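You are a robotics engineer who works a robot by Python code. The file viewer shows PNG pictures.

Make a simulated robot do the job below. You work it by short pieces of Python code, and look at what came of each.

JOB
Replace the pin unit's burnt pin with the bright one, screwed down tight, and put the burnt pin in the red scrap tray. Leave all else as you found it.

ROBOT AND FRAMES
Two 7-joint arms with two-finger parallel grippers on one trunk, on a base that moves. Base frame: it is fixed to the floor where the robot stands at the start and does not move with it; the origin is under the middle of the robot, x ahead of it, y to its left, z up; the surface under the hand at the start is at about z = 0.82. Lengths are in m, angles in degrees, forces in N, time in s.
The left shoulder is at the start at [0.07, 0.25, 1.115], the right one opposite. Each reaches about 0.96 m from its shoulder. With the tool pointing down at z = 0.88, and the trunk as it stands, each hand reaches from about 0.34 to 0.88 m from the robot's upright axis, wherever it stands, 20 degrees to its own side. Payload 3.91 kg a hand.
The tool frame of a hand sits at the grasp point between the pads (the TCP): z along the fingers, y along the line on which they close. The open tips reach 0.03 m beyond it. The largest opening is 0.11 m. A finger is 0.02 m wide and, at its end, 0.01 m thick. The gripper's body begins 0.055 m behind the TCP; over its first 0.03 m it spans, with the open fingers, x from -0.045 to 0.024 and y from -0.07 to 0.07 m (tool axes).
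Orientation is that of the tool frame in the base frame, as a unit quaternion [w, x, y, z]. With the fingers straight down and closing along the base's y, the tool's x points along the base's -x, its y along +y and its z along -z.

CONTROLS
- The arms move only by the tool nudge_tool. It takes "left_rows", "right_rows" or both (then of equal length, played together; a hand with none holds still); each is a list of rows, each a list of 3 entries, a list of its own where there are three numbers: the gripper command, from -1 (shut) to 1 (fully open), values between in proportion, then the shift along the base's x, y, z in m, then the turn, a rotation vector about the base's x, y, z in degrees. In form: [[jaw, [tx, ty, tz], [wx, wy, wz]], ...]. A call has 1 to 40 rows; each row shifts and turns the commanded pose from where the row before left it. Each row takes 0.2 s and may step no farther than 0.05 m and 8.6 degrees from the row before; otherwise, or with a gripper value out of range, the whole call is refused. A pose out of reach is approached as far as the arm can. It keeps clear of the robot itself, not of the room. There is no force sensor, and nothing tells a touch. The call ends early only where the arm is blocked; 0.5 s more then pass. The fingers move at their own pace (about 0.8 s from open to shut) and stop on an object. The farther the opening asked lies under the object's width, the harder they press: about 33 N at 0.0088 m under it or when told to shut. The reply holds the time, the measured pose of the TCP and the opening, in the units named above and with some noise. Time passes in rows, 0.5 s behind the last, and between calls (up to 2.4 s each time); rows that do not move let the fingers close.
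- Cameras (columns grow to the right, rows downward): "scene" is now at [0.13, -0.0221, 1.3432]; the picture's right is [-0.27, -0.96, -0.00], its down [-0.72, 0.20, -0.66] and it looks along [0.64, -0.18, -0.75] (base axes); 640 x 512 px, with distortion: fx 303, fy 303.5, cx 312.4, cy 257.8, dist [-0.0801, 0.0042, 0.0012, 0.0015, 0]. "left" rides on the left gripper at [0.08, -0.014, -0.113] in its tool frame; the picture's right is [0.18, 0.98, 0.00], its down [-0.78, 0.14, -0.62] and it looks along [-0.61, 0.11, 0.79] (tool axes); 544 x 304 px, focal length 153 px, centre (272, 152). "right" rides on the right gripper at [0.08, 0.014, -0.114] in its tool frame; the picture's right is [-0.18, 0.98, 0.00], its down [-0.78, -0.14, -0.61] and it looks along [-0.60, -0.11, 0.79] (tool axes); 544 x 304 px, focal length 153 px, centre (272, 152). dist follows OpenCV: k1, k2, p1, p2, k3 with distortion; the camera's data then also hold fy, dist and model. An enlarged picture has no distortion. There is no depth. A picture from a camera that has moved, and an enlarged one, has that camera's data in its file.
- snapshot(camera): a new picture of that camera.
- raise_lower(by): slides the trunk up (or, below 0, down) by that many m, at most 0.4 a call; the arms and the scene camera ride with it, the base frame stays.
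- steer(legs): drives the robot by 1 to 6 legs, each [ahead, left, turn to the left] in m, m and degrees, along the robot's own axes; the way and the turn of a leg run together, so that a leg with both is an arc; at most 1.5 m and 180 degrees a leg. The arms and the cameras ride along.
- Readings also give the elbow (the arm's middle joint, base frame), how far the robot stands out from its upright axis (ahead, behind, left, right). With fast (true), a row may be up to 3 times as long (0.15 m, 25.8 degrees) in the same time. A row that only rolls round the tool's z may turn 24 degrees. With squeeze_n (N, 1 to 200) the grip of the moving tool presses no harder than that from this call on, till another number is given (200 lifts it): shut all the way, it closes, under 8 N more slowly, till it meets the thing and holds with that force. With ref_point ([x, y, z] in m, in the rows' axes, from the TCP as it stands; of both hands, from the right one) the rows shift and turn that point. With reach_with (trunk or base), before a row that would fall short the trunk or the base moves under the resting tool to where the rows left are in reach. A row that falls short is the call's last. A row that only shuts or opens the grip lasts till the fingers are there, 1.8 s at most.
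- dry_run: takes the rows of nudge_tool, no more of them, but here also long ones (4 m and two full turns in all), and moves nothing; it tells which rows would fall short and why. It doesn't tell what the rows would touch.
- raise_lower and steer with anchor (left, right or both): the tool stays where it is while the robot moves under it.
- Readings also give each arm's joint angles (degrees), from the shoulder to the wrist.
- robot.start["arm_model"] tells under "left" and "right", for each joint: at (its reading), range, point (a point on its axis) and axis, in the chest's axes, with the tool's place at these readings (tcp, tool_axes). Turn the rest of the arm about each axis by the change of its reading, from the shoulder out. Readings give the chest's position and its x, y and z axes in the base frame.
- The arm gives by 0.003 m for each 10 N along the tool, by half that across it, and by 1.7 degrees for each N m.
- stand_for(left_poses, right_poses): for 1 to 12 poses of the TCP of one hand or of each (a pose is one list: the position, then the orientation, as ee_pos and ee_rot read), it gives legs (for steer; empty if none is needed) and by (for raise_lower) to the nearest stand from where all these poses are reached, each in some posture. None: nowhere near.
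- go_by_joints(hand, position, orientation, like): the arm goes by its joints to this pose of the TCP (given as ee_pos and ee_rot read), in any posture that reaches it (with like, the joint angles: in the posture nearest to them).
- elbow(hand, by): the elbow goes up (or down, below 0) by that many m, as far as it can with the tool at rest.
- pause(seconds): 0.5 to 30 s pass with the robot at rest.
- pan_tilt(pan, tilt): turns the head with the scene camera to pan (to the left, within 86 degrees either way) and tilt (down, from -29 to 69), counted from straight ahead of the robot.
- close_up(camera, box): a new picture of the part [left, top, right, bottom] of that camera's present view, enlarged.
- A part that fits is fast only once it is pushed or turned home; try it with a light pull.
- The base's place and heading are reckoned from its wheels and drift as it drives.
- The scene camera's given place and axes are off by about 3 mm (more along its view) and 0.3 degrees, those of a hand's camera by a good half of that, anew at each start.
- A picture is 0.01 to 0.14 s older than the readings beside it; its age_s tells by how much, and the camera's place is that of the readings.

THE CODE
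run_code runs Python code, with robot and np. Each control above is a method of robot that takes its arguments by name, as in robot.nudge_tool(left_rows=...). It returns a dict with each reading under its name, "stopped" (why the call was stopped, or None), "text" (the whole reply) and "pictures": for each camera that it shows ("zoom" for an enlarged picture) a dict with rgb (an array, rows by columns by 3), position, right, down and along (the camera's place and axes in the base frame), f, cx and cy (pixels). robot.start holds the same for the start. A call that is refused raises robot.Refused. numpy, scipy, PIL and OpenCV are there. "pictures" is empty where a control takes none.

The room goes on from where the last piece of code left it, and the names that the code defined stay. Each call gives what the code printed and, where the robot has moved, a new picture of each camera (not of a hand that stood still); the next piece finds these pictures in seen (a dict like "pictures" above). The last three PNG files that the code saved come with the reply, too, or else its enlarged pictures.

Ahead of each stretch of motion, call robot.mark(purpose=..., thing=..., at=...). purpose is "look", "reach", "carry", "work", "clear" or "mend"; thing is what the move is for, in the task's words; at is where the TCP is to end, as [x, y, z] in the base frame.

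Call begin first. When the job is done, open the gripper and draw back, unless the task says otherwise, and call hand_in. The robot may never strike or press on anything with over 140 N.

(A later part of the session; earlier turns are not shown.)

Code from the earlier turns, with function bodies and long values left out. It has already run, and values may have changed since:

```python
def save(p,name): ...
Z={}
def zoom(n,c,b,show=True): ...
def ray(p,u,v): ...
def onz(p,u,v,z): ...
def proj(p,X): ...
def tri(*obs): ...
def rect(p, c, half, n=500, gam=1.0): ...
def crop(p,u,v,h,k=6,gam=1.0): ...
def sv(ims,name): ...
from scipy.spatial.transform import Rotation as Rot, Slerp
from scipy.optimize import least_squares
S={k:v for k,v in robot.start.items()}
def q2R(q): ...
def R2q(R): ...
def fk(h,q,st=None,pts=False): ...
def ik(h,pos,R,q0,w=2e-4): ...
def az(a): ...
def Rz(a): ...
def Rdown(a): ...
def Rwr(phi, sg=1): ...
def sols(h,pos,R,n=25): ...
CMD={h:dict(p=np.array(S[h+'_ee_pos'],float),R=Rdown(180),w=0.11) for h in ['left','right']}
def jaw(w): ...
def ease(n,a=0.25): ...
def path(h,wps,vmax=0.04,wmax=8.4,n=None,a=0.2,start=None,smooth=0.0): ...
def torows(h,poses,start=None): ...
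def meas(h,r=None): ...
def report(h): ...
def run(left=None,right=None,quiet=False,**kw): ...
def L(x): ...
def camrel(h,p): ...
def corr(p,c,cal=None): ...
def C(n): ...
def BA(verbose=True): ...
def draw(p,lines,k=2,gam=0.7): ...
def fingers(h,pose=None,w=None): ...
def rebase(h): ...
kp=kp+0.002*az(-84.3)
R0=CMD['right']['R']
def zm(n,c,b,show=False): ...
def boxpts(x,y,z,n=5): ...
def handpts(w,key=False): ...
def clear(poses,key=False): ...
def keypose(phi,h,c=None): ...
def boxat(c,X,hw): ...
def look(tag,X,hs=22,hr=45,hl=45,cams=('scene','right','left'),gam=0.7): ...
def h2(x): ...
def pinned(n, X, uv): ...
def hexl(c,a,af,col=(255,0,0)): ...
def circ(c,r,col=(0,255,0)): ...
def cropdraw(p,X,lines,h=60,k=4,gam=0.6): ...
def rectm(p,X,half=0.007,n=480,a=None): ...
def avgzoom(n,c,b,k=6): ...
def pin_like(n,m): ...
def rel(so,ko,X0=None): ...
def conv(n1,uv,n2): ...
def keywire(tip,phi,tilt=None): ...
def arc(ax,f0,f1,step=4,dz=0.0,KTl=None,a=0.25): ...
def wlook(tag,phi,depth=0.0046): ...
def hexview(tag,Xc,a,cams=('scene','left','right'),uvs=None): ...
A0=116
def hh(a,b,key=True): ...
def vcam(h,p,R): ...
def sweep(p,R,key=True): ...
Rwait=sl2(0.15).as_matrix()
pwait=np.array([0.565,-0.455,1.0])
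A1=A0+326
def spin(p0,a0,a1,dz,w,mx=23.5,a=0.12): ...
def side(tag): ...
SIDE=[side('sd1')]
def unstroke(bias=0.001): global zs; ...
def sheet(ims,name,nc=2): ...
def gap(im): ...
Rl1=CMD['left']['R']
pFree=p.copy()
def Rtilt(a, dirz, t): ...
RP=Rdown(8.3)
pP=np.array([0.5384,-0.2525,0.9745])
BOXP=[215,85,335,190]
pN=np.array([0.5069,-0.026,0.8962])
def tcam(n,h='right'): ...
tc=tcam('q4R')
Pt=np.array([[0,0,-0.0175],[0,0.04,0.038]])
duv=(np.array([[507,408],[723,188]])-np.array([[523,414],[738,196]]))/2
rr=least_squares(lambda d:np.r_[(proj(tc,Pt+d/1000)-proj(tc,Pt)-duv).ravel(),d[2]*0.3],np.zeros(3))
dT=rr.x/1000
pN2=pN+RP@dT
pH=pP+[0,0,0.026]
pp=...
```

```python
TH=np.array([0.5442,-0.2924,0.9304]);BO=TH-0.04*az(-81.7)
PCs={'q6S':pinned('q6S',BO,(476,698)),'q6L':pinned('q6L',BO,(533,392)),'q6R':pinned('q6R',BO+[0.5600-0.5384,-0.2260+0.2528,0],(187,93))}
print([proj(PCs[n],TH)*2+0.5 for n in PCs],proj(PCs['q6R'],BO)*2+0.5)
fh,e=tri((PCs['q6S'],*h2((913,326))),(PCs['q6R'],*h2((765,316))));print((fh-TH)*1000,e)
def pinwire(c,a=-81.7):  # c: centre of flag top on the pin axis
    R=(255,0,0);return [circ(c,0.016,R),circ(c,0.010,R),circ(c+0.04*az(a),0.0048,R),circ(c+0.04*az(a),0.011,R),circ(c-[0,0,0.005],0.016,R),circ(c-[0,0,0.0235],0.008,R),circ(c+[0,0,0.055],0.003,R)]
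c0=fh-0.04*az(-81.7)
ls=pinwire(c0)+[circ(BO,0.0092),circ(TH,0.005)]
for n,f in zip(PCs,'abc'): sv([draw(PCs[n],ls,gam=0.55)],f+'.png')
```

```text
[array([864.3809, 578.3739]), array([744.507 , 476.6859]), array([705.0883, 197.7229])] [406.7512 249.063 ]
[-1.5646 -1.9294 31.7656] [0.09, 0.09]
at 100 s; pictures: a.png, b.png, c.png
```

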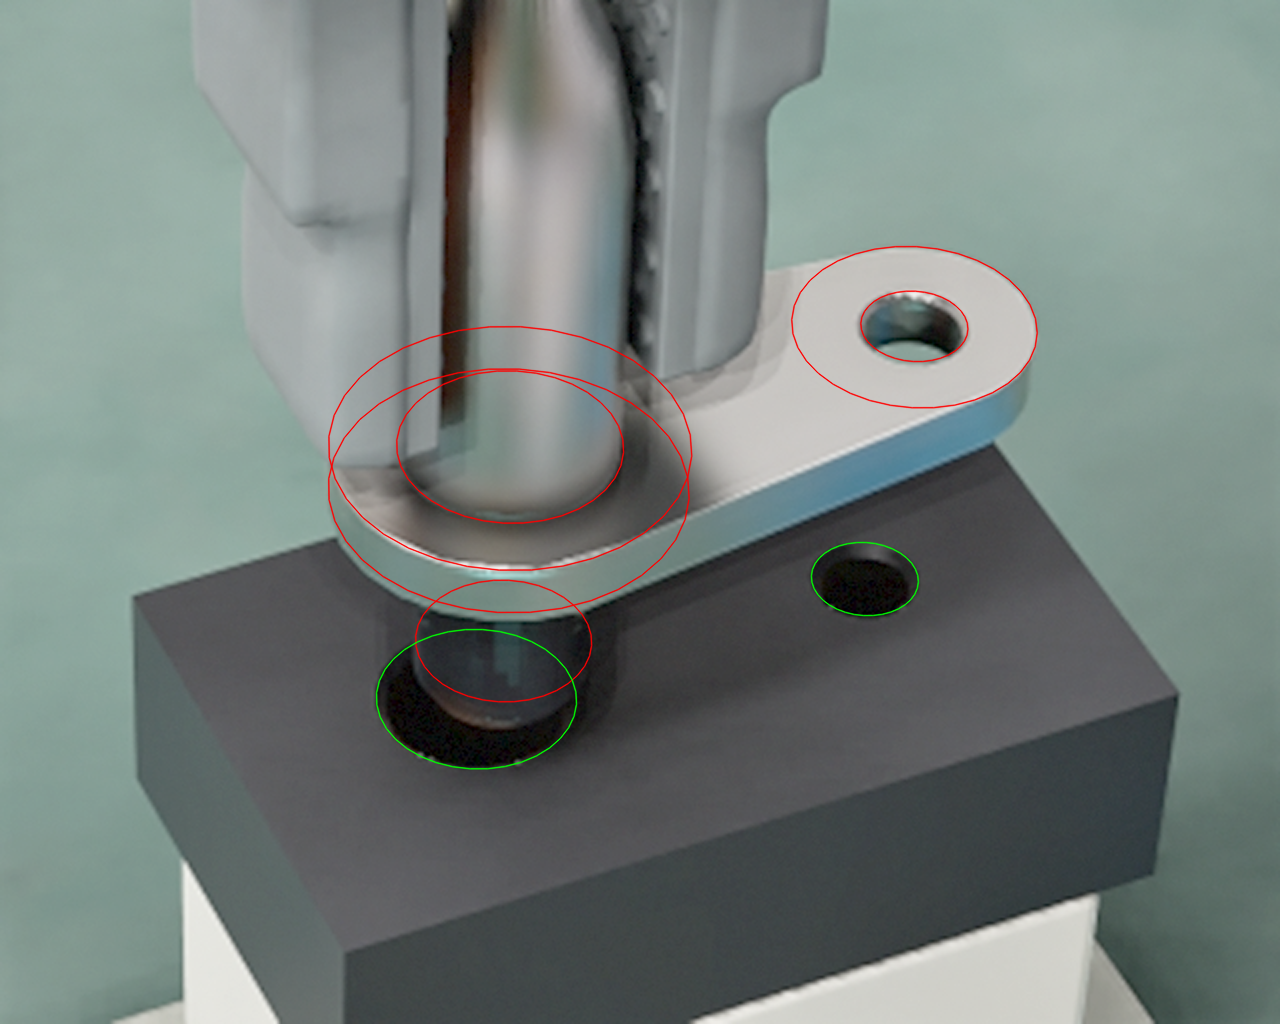

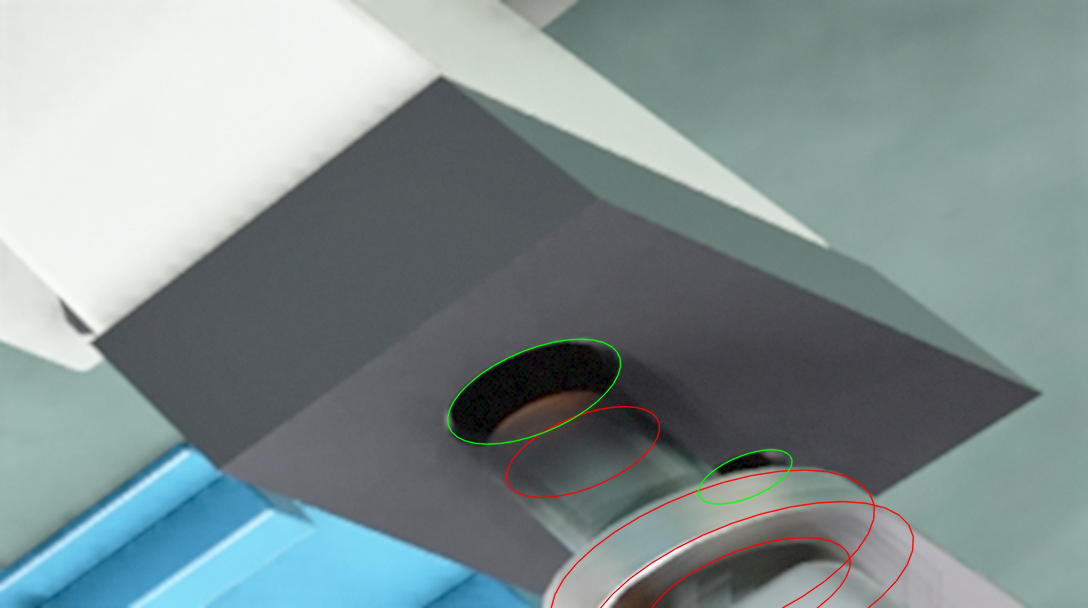

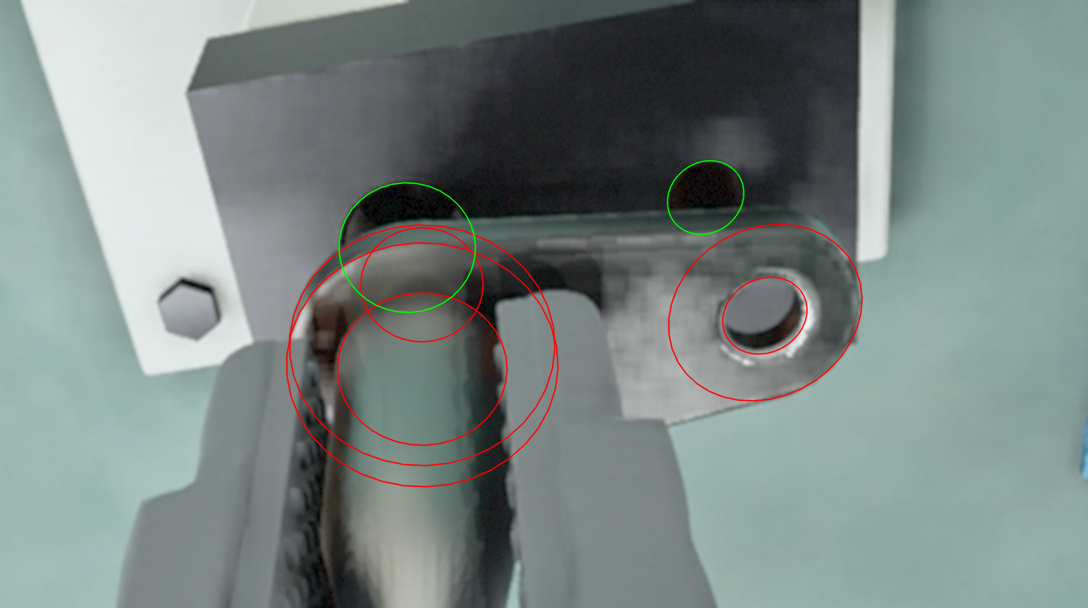

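```python
pI=pH+[0.0014,0.0017,0]
robot.mark(purpose='carry',thing='bright pin',at=L(pI+[0,0,-0.0274]))
r=run(right=[(pI+[0,0,-z],RP,0) for z in (0.0005,0.002,0.005,0.009,0.014,0.019,0.023,0.026,0.0274)])
zm('q7R','right',[240,85,330,150]);zm('q7S','scene',[297,200,357,248]);zm('q7L','left',[405,148,455,180])
sv([draw(C('q7R'),[])],'a.png');sv([draw(C('q7S'),[])],'b.png');sv([draw(C('q7L'),[])],'c.png')
```

```text
t 102.4 rows 9 chest [0.0041, -0.0992, 1.1173] [0.0015, -0.1026, 0.1]
right pos [ 0.5403 -0.2523  0.9741] err mm [ 0.5 -1.5  1. ] deg [-0.12  0.11  0.08] w 0.0194 q [98.2, 39.9, -92.7, 109.2, -83.4, 90.3, 60.8]
at 102 s; pictures: scene, right, a.png, b.png, c.png
```

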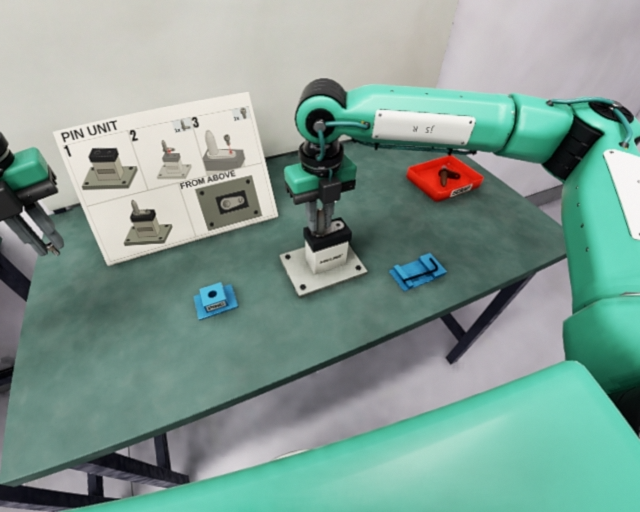

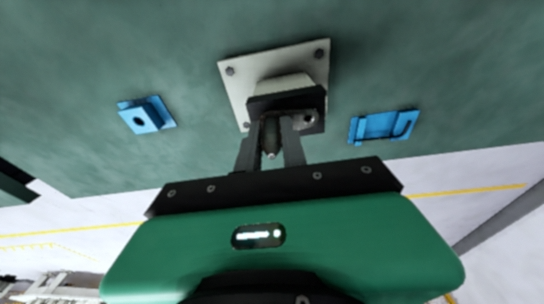

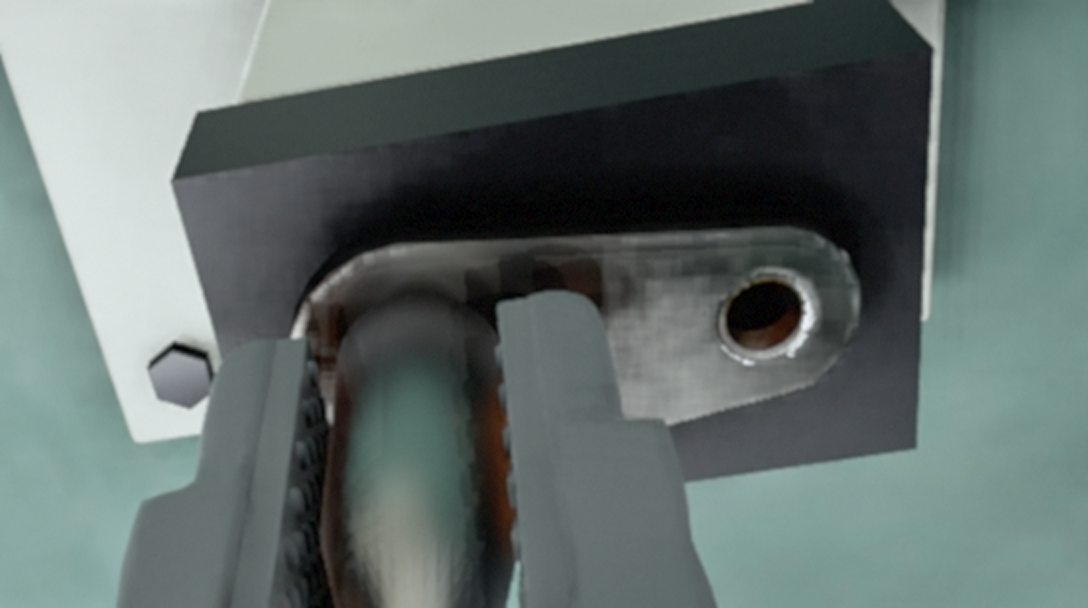

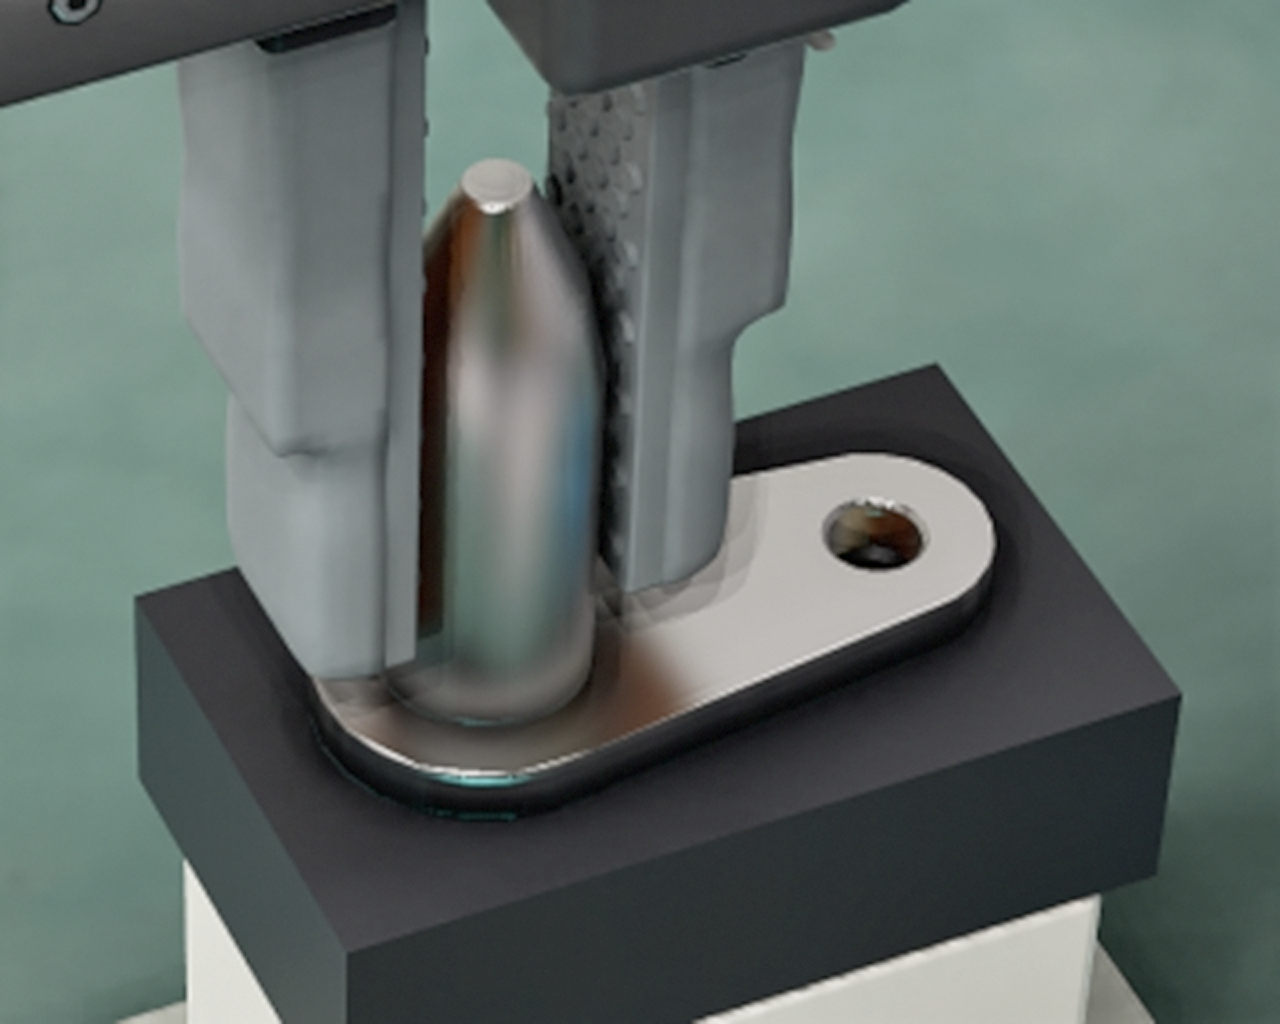

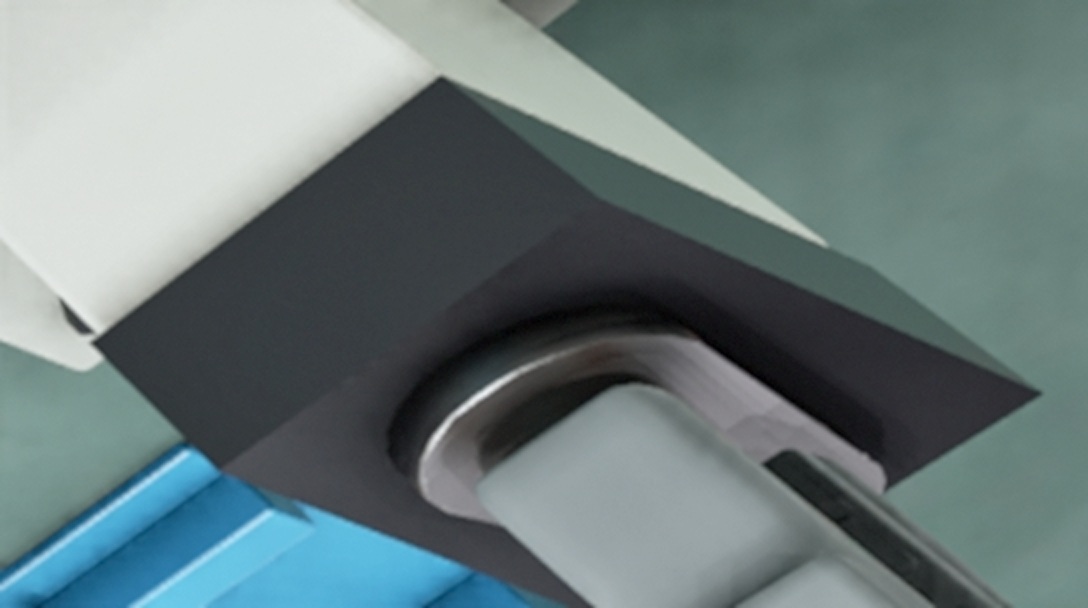

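```python
cBL=BO+[0.5600-0.5384,-0.2260+0.2528,0]
a=pinned('q7S',TH,(865+2,580));b=pinned('q7R',cBL,(172,180))
fh,e=tri((a,*h2((876,535))),(b,*h2((765,316))));print((fh-TH)*1000,e)
tp_,e=tri((a,*h2((497,185))),(pinned('q7R',cBL,(172,180)),*h2(conv('q5Rb',(210*2+.5,264*2+.5),'q7R'))));print((tp_-BO)*1000,e)
```

```text
[-0.2288 -0.4845  5.8099] [0.09, 0.09]
[-0.1446 -0.2528 60.5827] [0.04, 0.04]
at 102 s; pictures: none, as the robot has not moved
```

```python
p=CMD['right']['p']+[0.0002,0.0005,0.0004]
kp3=np.array([0.4487,-0.4422,0.8597])
rel_=[(p,RP,0),(p,RP,0.034)]
ppR=path('right',[(p+[0,0,0.06],RP,0.036),(np.array([0.50,-0.35,1.03]),Rdown(-40),0.03),(kp3+[0,0.003,0.09],R0,0.024),(kp3+[0,0,0.03],R0,0.02),(kp3,R0,0.018)],vmax=0.04,a=0.2,smooth=0.6,start=dict(p=p,R=RP,w=0.034))
pLh=np.array([pFree[0],pFree[1],1.04])
ppL=path('left',[(pLh+[-0.005,0.05,0.025],Rdown(78),0),(pLh+[0,0,0.02],Rl1,0),(pLh,Rl1,0)],vmax=0.045,a=0.3,smooth=0.6)
ppL=[(CMD['left']['p'],CMD['left']['R'],0)]*(len(ppR)-len(ppL))+ppL
print(len(ppR),clear(ppR).T,clear(ppL).T,hh(ppL,ppR,False))
t=robot.dry_run(left_rows=torows('left',ppL),right_rows=torows('right',ppR))['text'];print(t)
slw=Slerp([0,1],Rot.from_matrix([R0,Rwait]))
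later=[(kp3+[0,0,0.05],R0,0)]+[(kp3+[0,0,0.05]+(pwait-kp3-[0,0,0.05])*f,slw(f).as_matrix(),0) for f in np.linspace(0.1,1,10)]+[keypose(f,h)+(0,) for f,h in [(0,0.02),(0,-0.004),(-20,-0.004),(-40,-0.004),(-60,-0.004)]]
print(robot.dry_run(right_rows=torows('right',[ppR[5],ppR[10],ppR[-1]]+later))['text'])
```

```text
18 [[ 23  44  67  71  70  70  69  69  66  60  62  74  92  99  88  76  75  75]
 [  5   5   9  10   9  14  31  47  65  82  79  84  98 118 128 129 129 129]
 [115 136 159 163 162 162 161 161 156 143 129 114  99  84  55  23   1 -10]] [[373 373 373 373 363 343 316 282 248 210 174 142 117 105 102  97  89  78]
 [356 356 356 356 345 323 293 254 218 187 157 117  80  50  41  36  33  25]
 [210 210 210 210 210 209 208 206 204 203 201 200 198 196 194 189 181 170]] [265, 264, 267, 277, 276, 266, 248, 221, 197, 177, 160, 147, 140, 126, 98, 71, 56, 56]
every row is in reach
every row is in reach
at 102 s; pictures: scene
```

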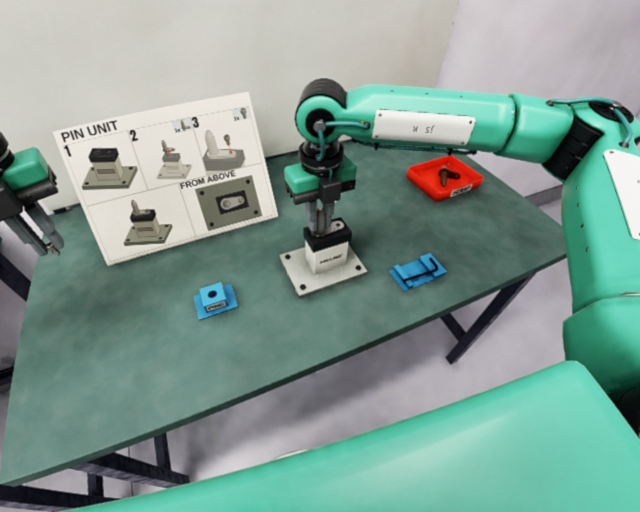

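```python
ppR=path('right',[(p+[0,0,0.072],RP,0.036),(np.array([0.50,-0.35,1.035]),Rdown(-40),0.03),(kp3+[0,0.0,0.09],R0,0.024),(kp3+[0,0,0.03],R0,0.02),(kp3,R0,0.018)],vmax=0.04,a=0.22,smooth=0.6,start=dict(p=p,R=RP,w=0.034))
ppL=[ppL[0]]*(len(ppR)-len(ppL))+ppL
robot.mark(purpose='clear',thing='bright pin',at=L(p+[0,0,0.072]))
r=run(right=rel_,quiet=True)
robot.mark(purpose='reach',thing='hex key',at=L(kp3))
r=run(left=ppL,right=ppR)
zm('g24','right',[185,25,345,160]);sv([draw(C('g23'),[],1,gam=0.6),draw(C('g24'),[],1,gam=0.6)],'a.png')
zm('q8S','scene',[297,200,357,248]);sv([draw(C('q8S'),[])],'b.png')
zm('g25','scene',boxat('scene',kp-[0,0.015,0.02],35));sv([draw(C('g25'),[],1,gam=0.6)],'c.png')
```

```text
t 108.1 rows 18 chest [0.0038, -0.1022, 1.1148] [0.0014, -0.1027, 0.1]
left pos [ 0.5444 -0.2931  1.0367] err mm [-2.21 -0.   -3.3 ] deg [ 0.06 -0.25 -0.03] w 0.012 q [103.2, -9.0, -89.2, 69.7, -77.6, 93.2, 161.1]
right pos [ 0.4497 -0.4419  0.8606] err mm [1.  0.3 0.9] deg [0.08 0.08 0.3 ] w 0.0182 q [93.4, 71.3, -104.6, 125.0, -95.9, 80.1, 138.1]
at 108 s; pictures: scene, right, left, a.png, b.png, c.png
```

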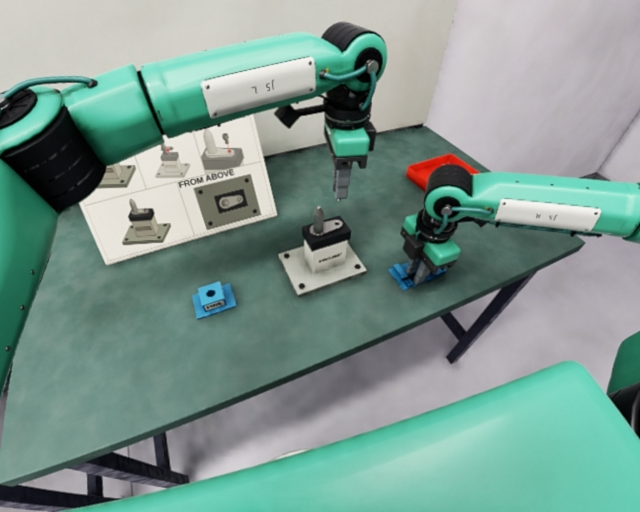

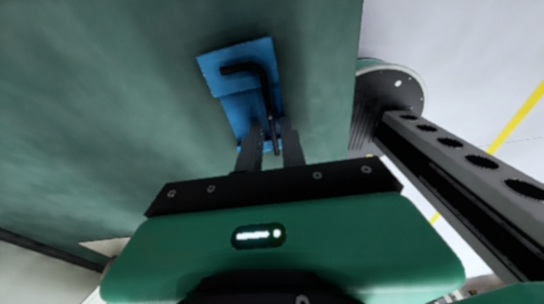

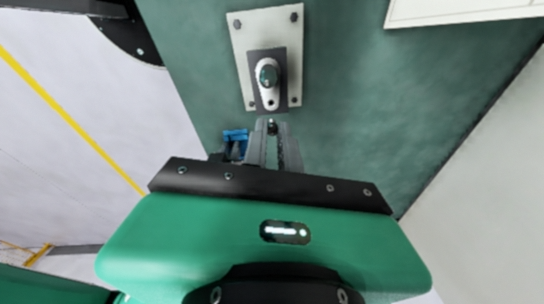

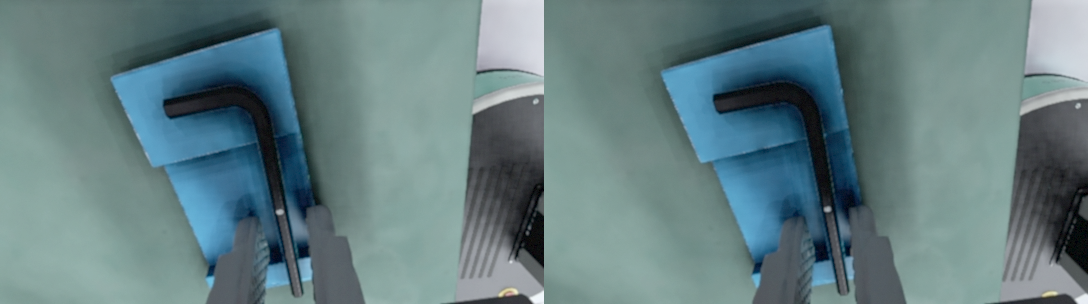

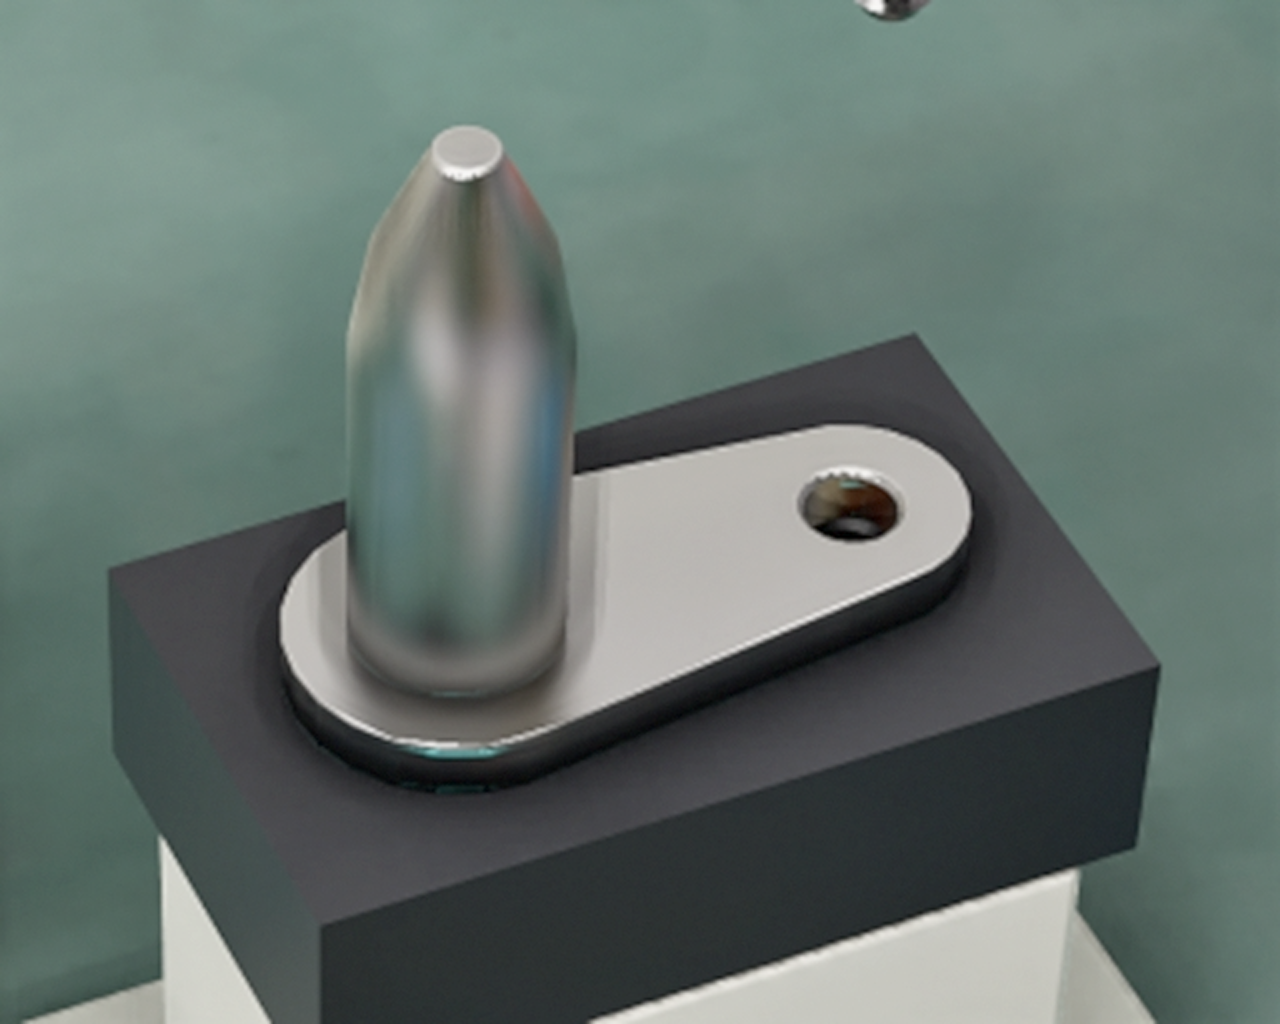

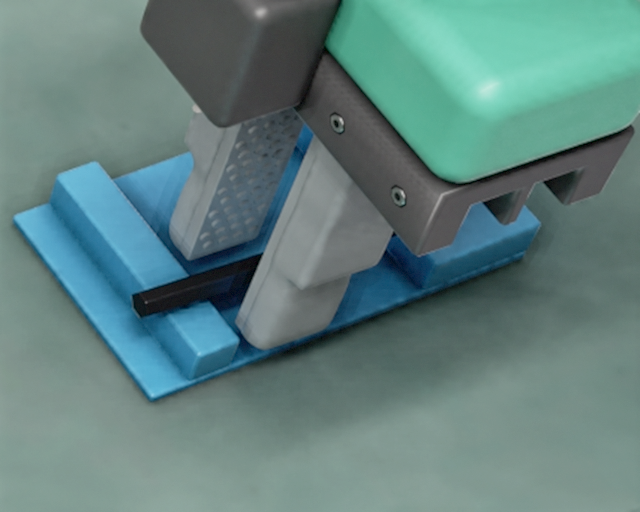

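```python
kp4=kp3+[-0.0011,-0.0005,-0.0005]
robot.mark(purpose='reach',thing='hex key',at=L(kp4))
r=run(right=[(kp4,R0,0.014),(kp4,R0,0.014),(kp4,R0,0)],quiet=True)
zm('g26','right',[200,50,300,106]);zm('g27','right',[185,25,345,160]);print(S['right_grip_width'])
pwait2=np.array([0.565,-0.455,0.999])
ppR=path('right',[(kp4+[0,0,0.04],R0,0),(kp4+[0.03,-0.02,0.09],slw(0.25).as_matrix(),0),(pwait2,Rwait,0)],vmax=0.03,a=0.2,smooth=0.6)
pLa=pFree+[0,0,0.008]
ppL=path('left',[(pLa,Rl1,0)],vmax=0.015,a=0.4)
ppL=[(CMD['left']['p'],CMD['left']['R'],0)]*(len(ppR)-len(ppL))+ppL
print(len(ppR),clear(ppR,True).T,hh(ppL,ppR))
t=robot.dry_run(left_rows=torows('left',ppL),right_rows=torows('right',ppR))['text'];print(t)
if t.startswith('every') and min(hh(ppL,ppR))>30:
    robot.mark(purpose='carry',thing='screw (to its hole) and hex key',at=L(pFree))
    r=run(left=ppL,right=ppR)
    look('r1',TH+[0,0,0.010],hs=14,hr=22,hl=35)
```

```text
0.0058
17 [[ 76  76  85 106 117 116 113 111 110 112 115 119 121 123 124 126 126]
 [130 130 135 150 164 170 167 163 161 159 159 160 160 159 160 161 162]
 [ -2  14  34  48  58  65  67  68  70  74  78  83  90  98  98  98  98]] [56, 56, 63, 84, 103, 114, 113, 112, 109, 111, 113, 117, 118, 110, 95, 87, 84]
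every row is in reach
t 112.8 rows 17 chest [0.0043, -0.1032, 1.1242] [0.0014, -0.1026, 0.1]
left pos [ 0.5445 -0.2915  0.9795] err mm [-2.11  1.6  -2.75] deg [ 0.06 -0.25 -0.03] w 0.012 q [98.4, -8.3, -93.2, 72.6, -81.1, 88.2, 162.5]
right pos [ 0.5665 -0.4562  0.9993] err mm [ 1.5 -1.2  0.3] deg [-0.29  0.16 -0.08] w 0.0058 q [84.1, 67.9, -94.5, 83.0, -11.3, 82.9, 160.9]
at 113 s; pictures: scene, right, left, r1S.png, r1R.png, r1L.png
```

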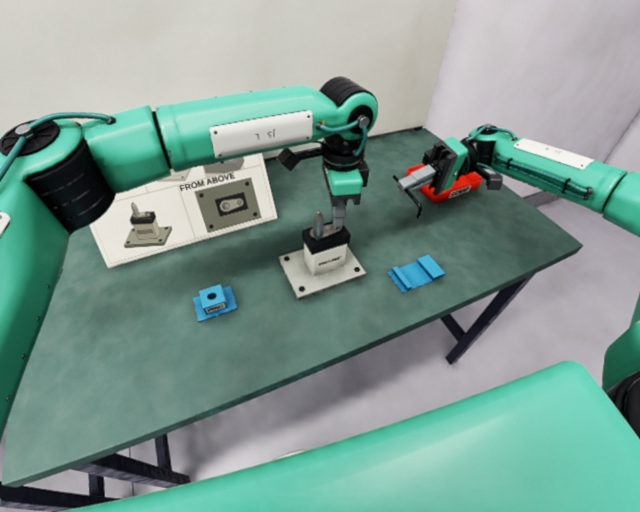

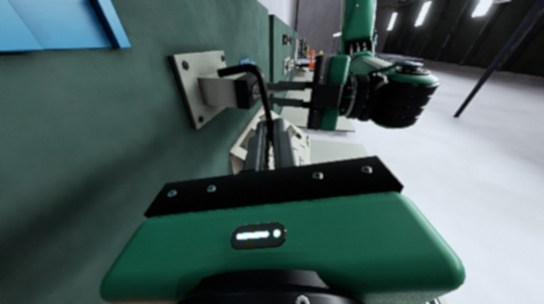

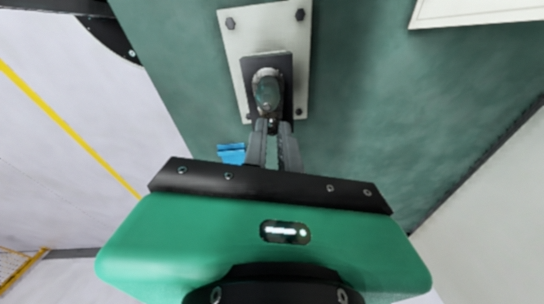

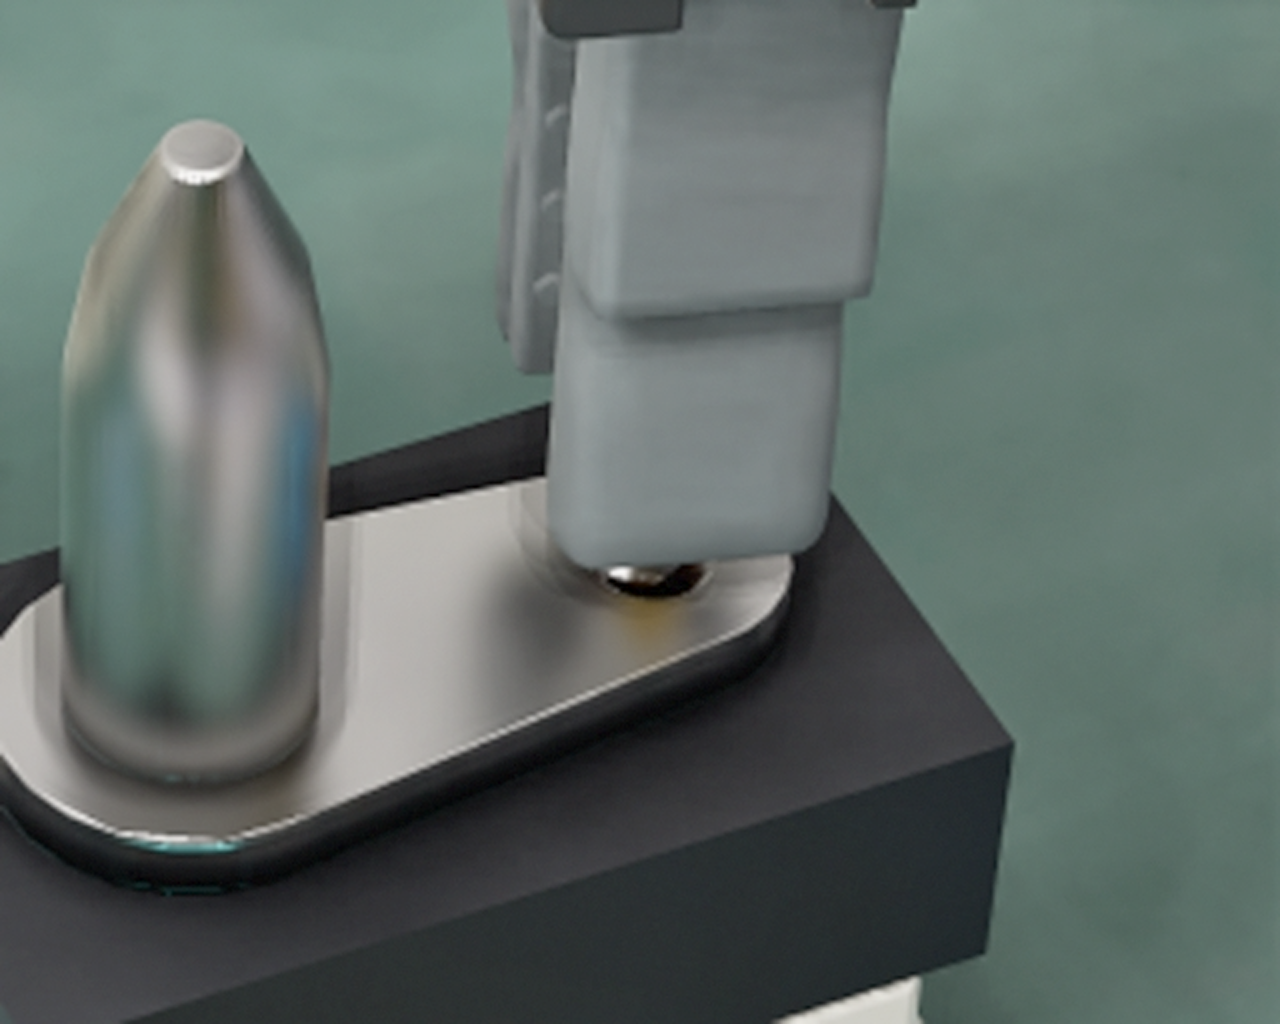

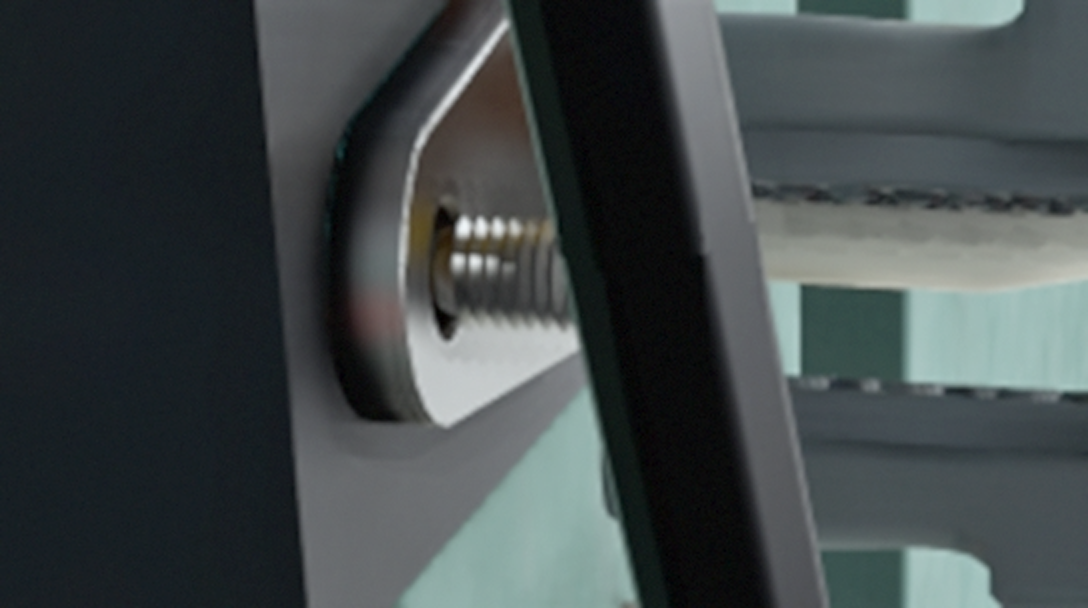

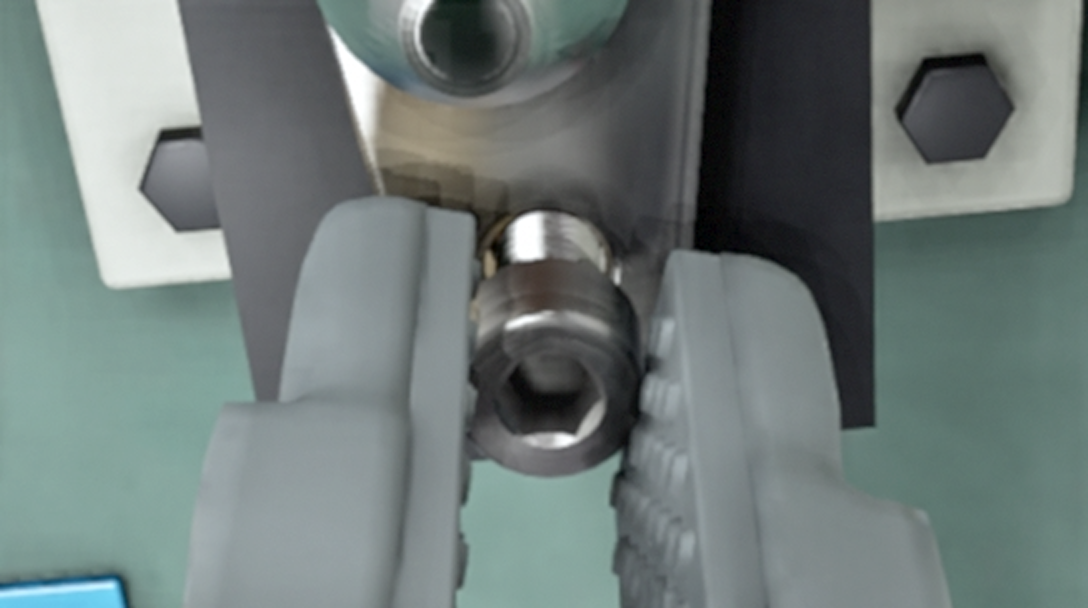

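```python
FH=TH+[-0.0002,-0.0004,0.0056]
zm('r2L','left',[255,110,287,136]);zm('r2R','right',[244,86,268,102])
cFR=np.array([0.5222,-0.3153,0.9304])+[0,0,0];cBR=np.array([0.5706,-0.3085,0.9304])
a=pinned('r1S',FH,(655,560));b=pinned('r1R',FH,(445,272));c=pinned('r1L',cBR,(875,427))
print(proj(a,cFR)*2+.5,proj(c,FH)*2+.5)
def cp(n,m,p):
    q=C(n);q['position']=p['position'];return q
sc_top=tri((c,*h2((552,399))),(b,*h2((735,283))))[0];print(sc_top-TH)
def scw(t): return [circ(t+[0,0,0.001],0.004,(255,0,0)),circ(t,0.003,(255,0,0)),circ(t+[0,0,0.012],0.0065,(255,0,0)),circ(t+[0,0,0.020],0.0065,(255,0,0))]
ls=[circ(FH,0.005)]+scw(FH+[0,0,0.0004])
sv([draw(cp('r2L','r1L',c),ls,gam=0.6)],'a.png');sv([draw(cp('r2R','r1R',b),ls,gam=0.6)],'b.png');sv([cropdraw(a,FH,ls,60,5)],'c.png')
```

```text
[1013.0135  744.4059] [559.2788 273.3688]
[-0.0006  0.0012  0.0272]
at 113 s; pictures: a.png, b.png, c.png
```

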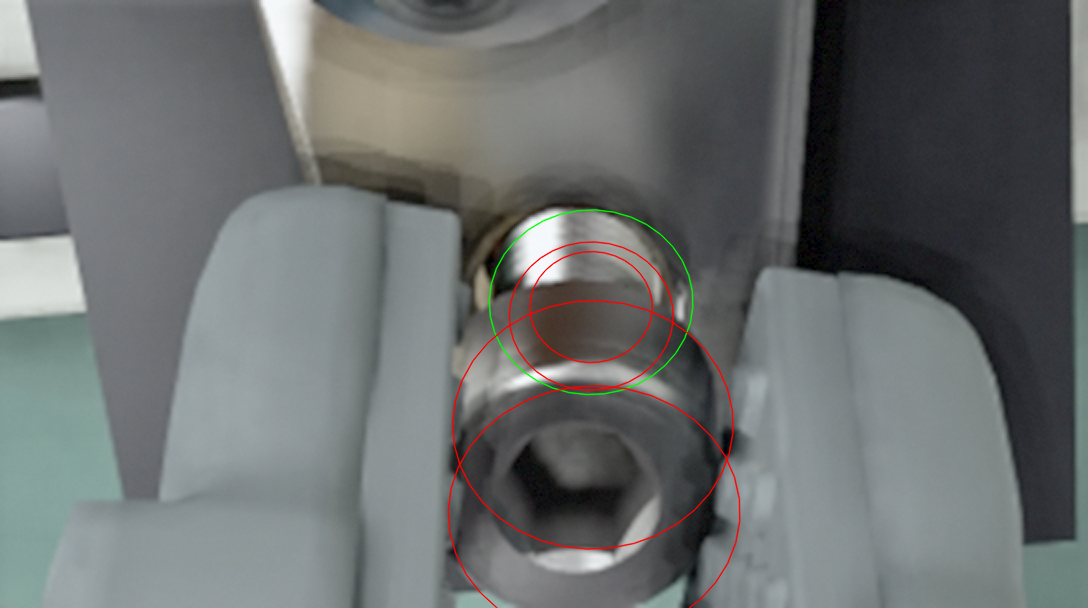

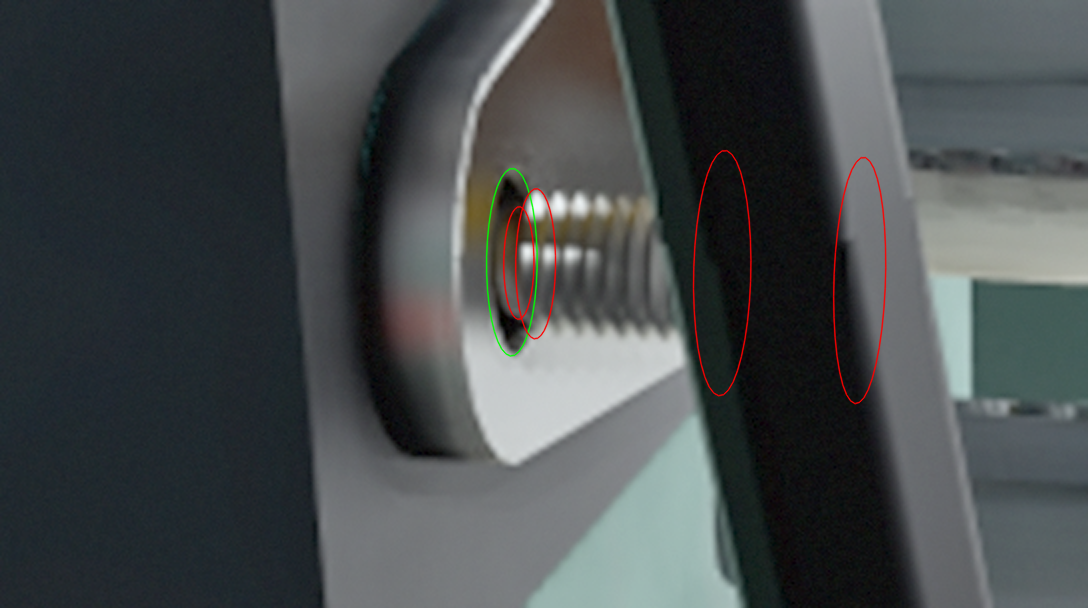

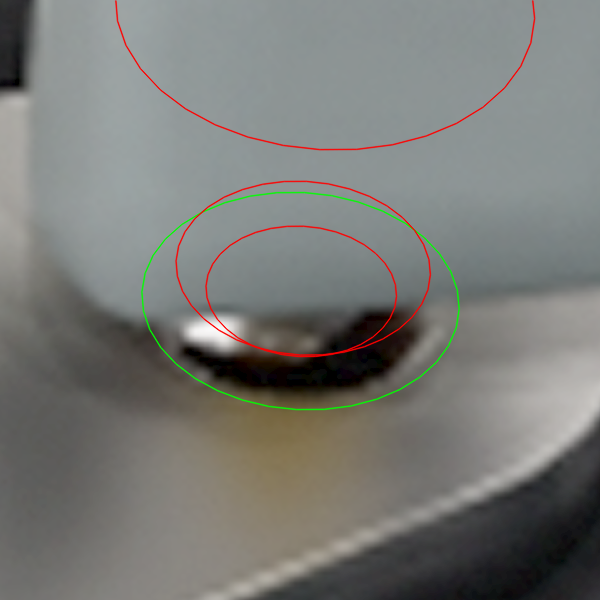

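```python
e=0.001;pa=pLa+[0.0002,-0.00105,0];axL=pa+e*az(A1)
robot.mark(purpose='carry',thing='screw',at=L(pa+[0,0,-0.008]))
r=run(left=[(pa+[0,0,-z],Rl1,0) for z in (0.0002,0.0015,0.004,0.0065,0.008)])
SIDE.append(side('in0'))
look('r3',TH+[0,0,0.010],hs=14,hr=22,hl=35,cams=('right','left'))
```

```text
t 114.2 rows 5 chest [0.0044, -0.1032, 1.1242] [0.0014, -0.1026, 0.1]
left pos [ 0.5446 -0.2919  0.9723] err mm [-2.21  2.25 -1.95] deg [ 0.06 -0.25 -0.03] w 0.012 q [97.8, -8.4, -93.6, 72.5, -81.5, 87.7, 162.5]
at 114 s; pictures: scene, left, r3R.png, r3L.png
```

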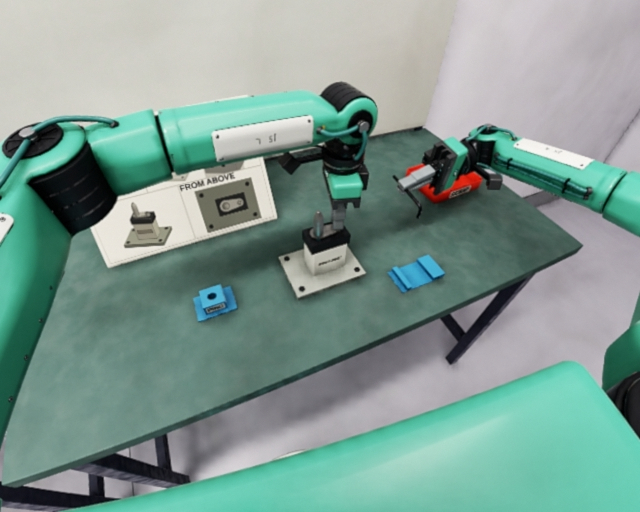

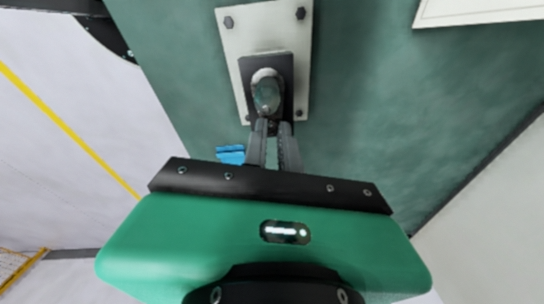

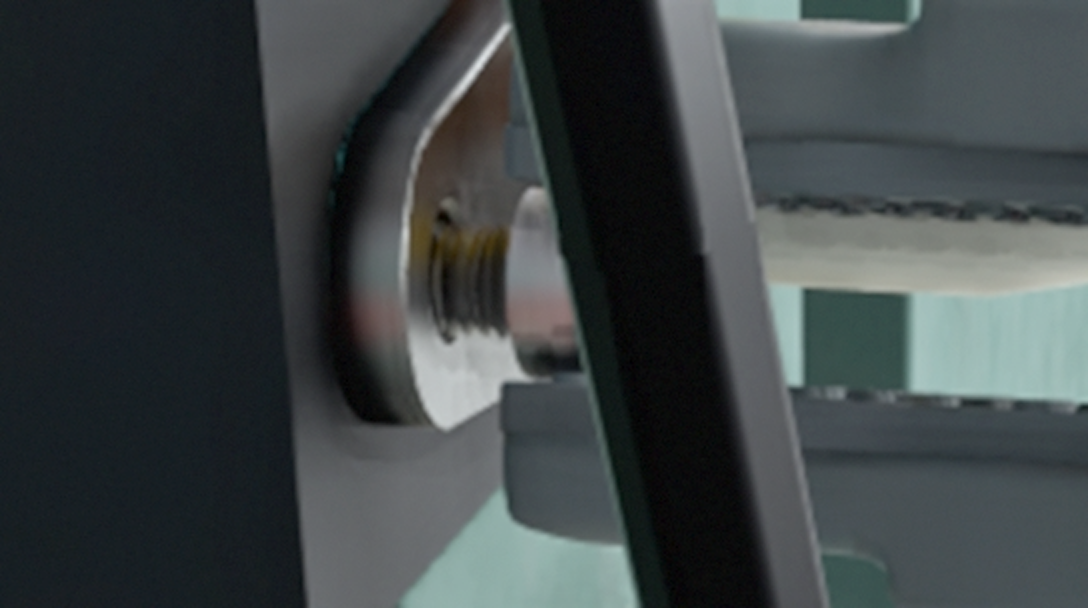

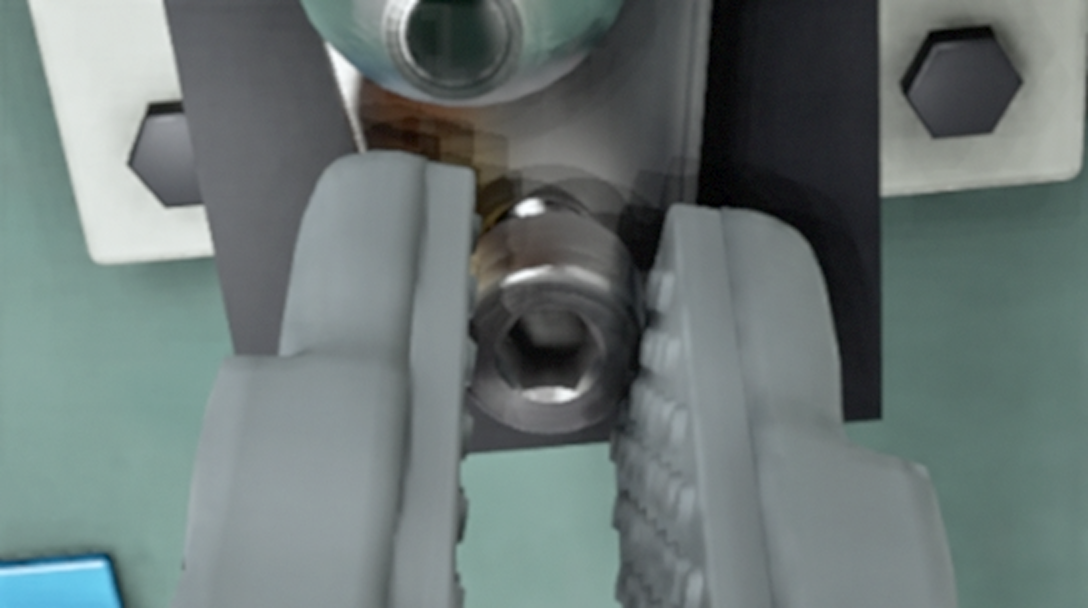

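```python
p=CMD['left']['p'].copy();axL=p+e*az(A1)
sp=spin(p,A1,A0,-0.00113,0);angs=A1+(A0-A1)*ease(len(sp),0.12)
sp=[(np.r_[(axL-e*az(a))[:2],q[2]-0.001*min(1,(i+1)/2)],R,w) for i,((q,R,w),a) in enumerate(zip(sp,angs))]
robot.mark(purpose='work',thing='screw',at=L(sp[-1][0]))
try: r=run(left=sp)
except robot.Refused as ex: print('refused',ex)
SIDE.append(side('in1'));sheet([gap(i) for i in SIDE[-2:]],'a.png',2)
look('r4',TH+[0,0,0.010],hs=14,hr=22,hl=35,cams=('scene','left'))
```

```text
t 118.1 rows 16 chest [0.0039, -0.1032, 1.1242] [0.0015, -0.1027, 0.1]
left pos [ 0.545  -0.2926  0.9703] err mm [-2.39  1.46 -1.82] deg [ 0.12  0.19 -0.11] w 0.0119 q [93.0, -8.5, -87.9, 72.1, -87.7, 92.6, -163.4]
at 118 s; pictures: scene, left, a.png, r4S.png, r4L.png
```

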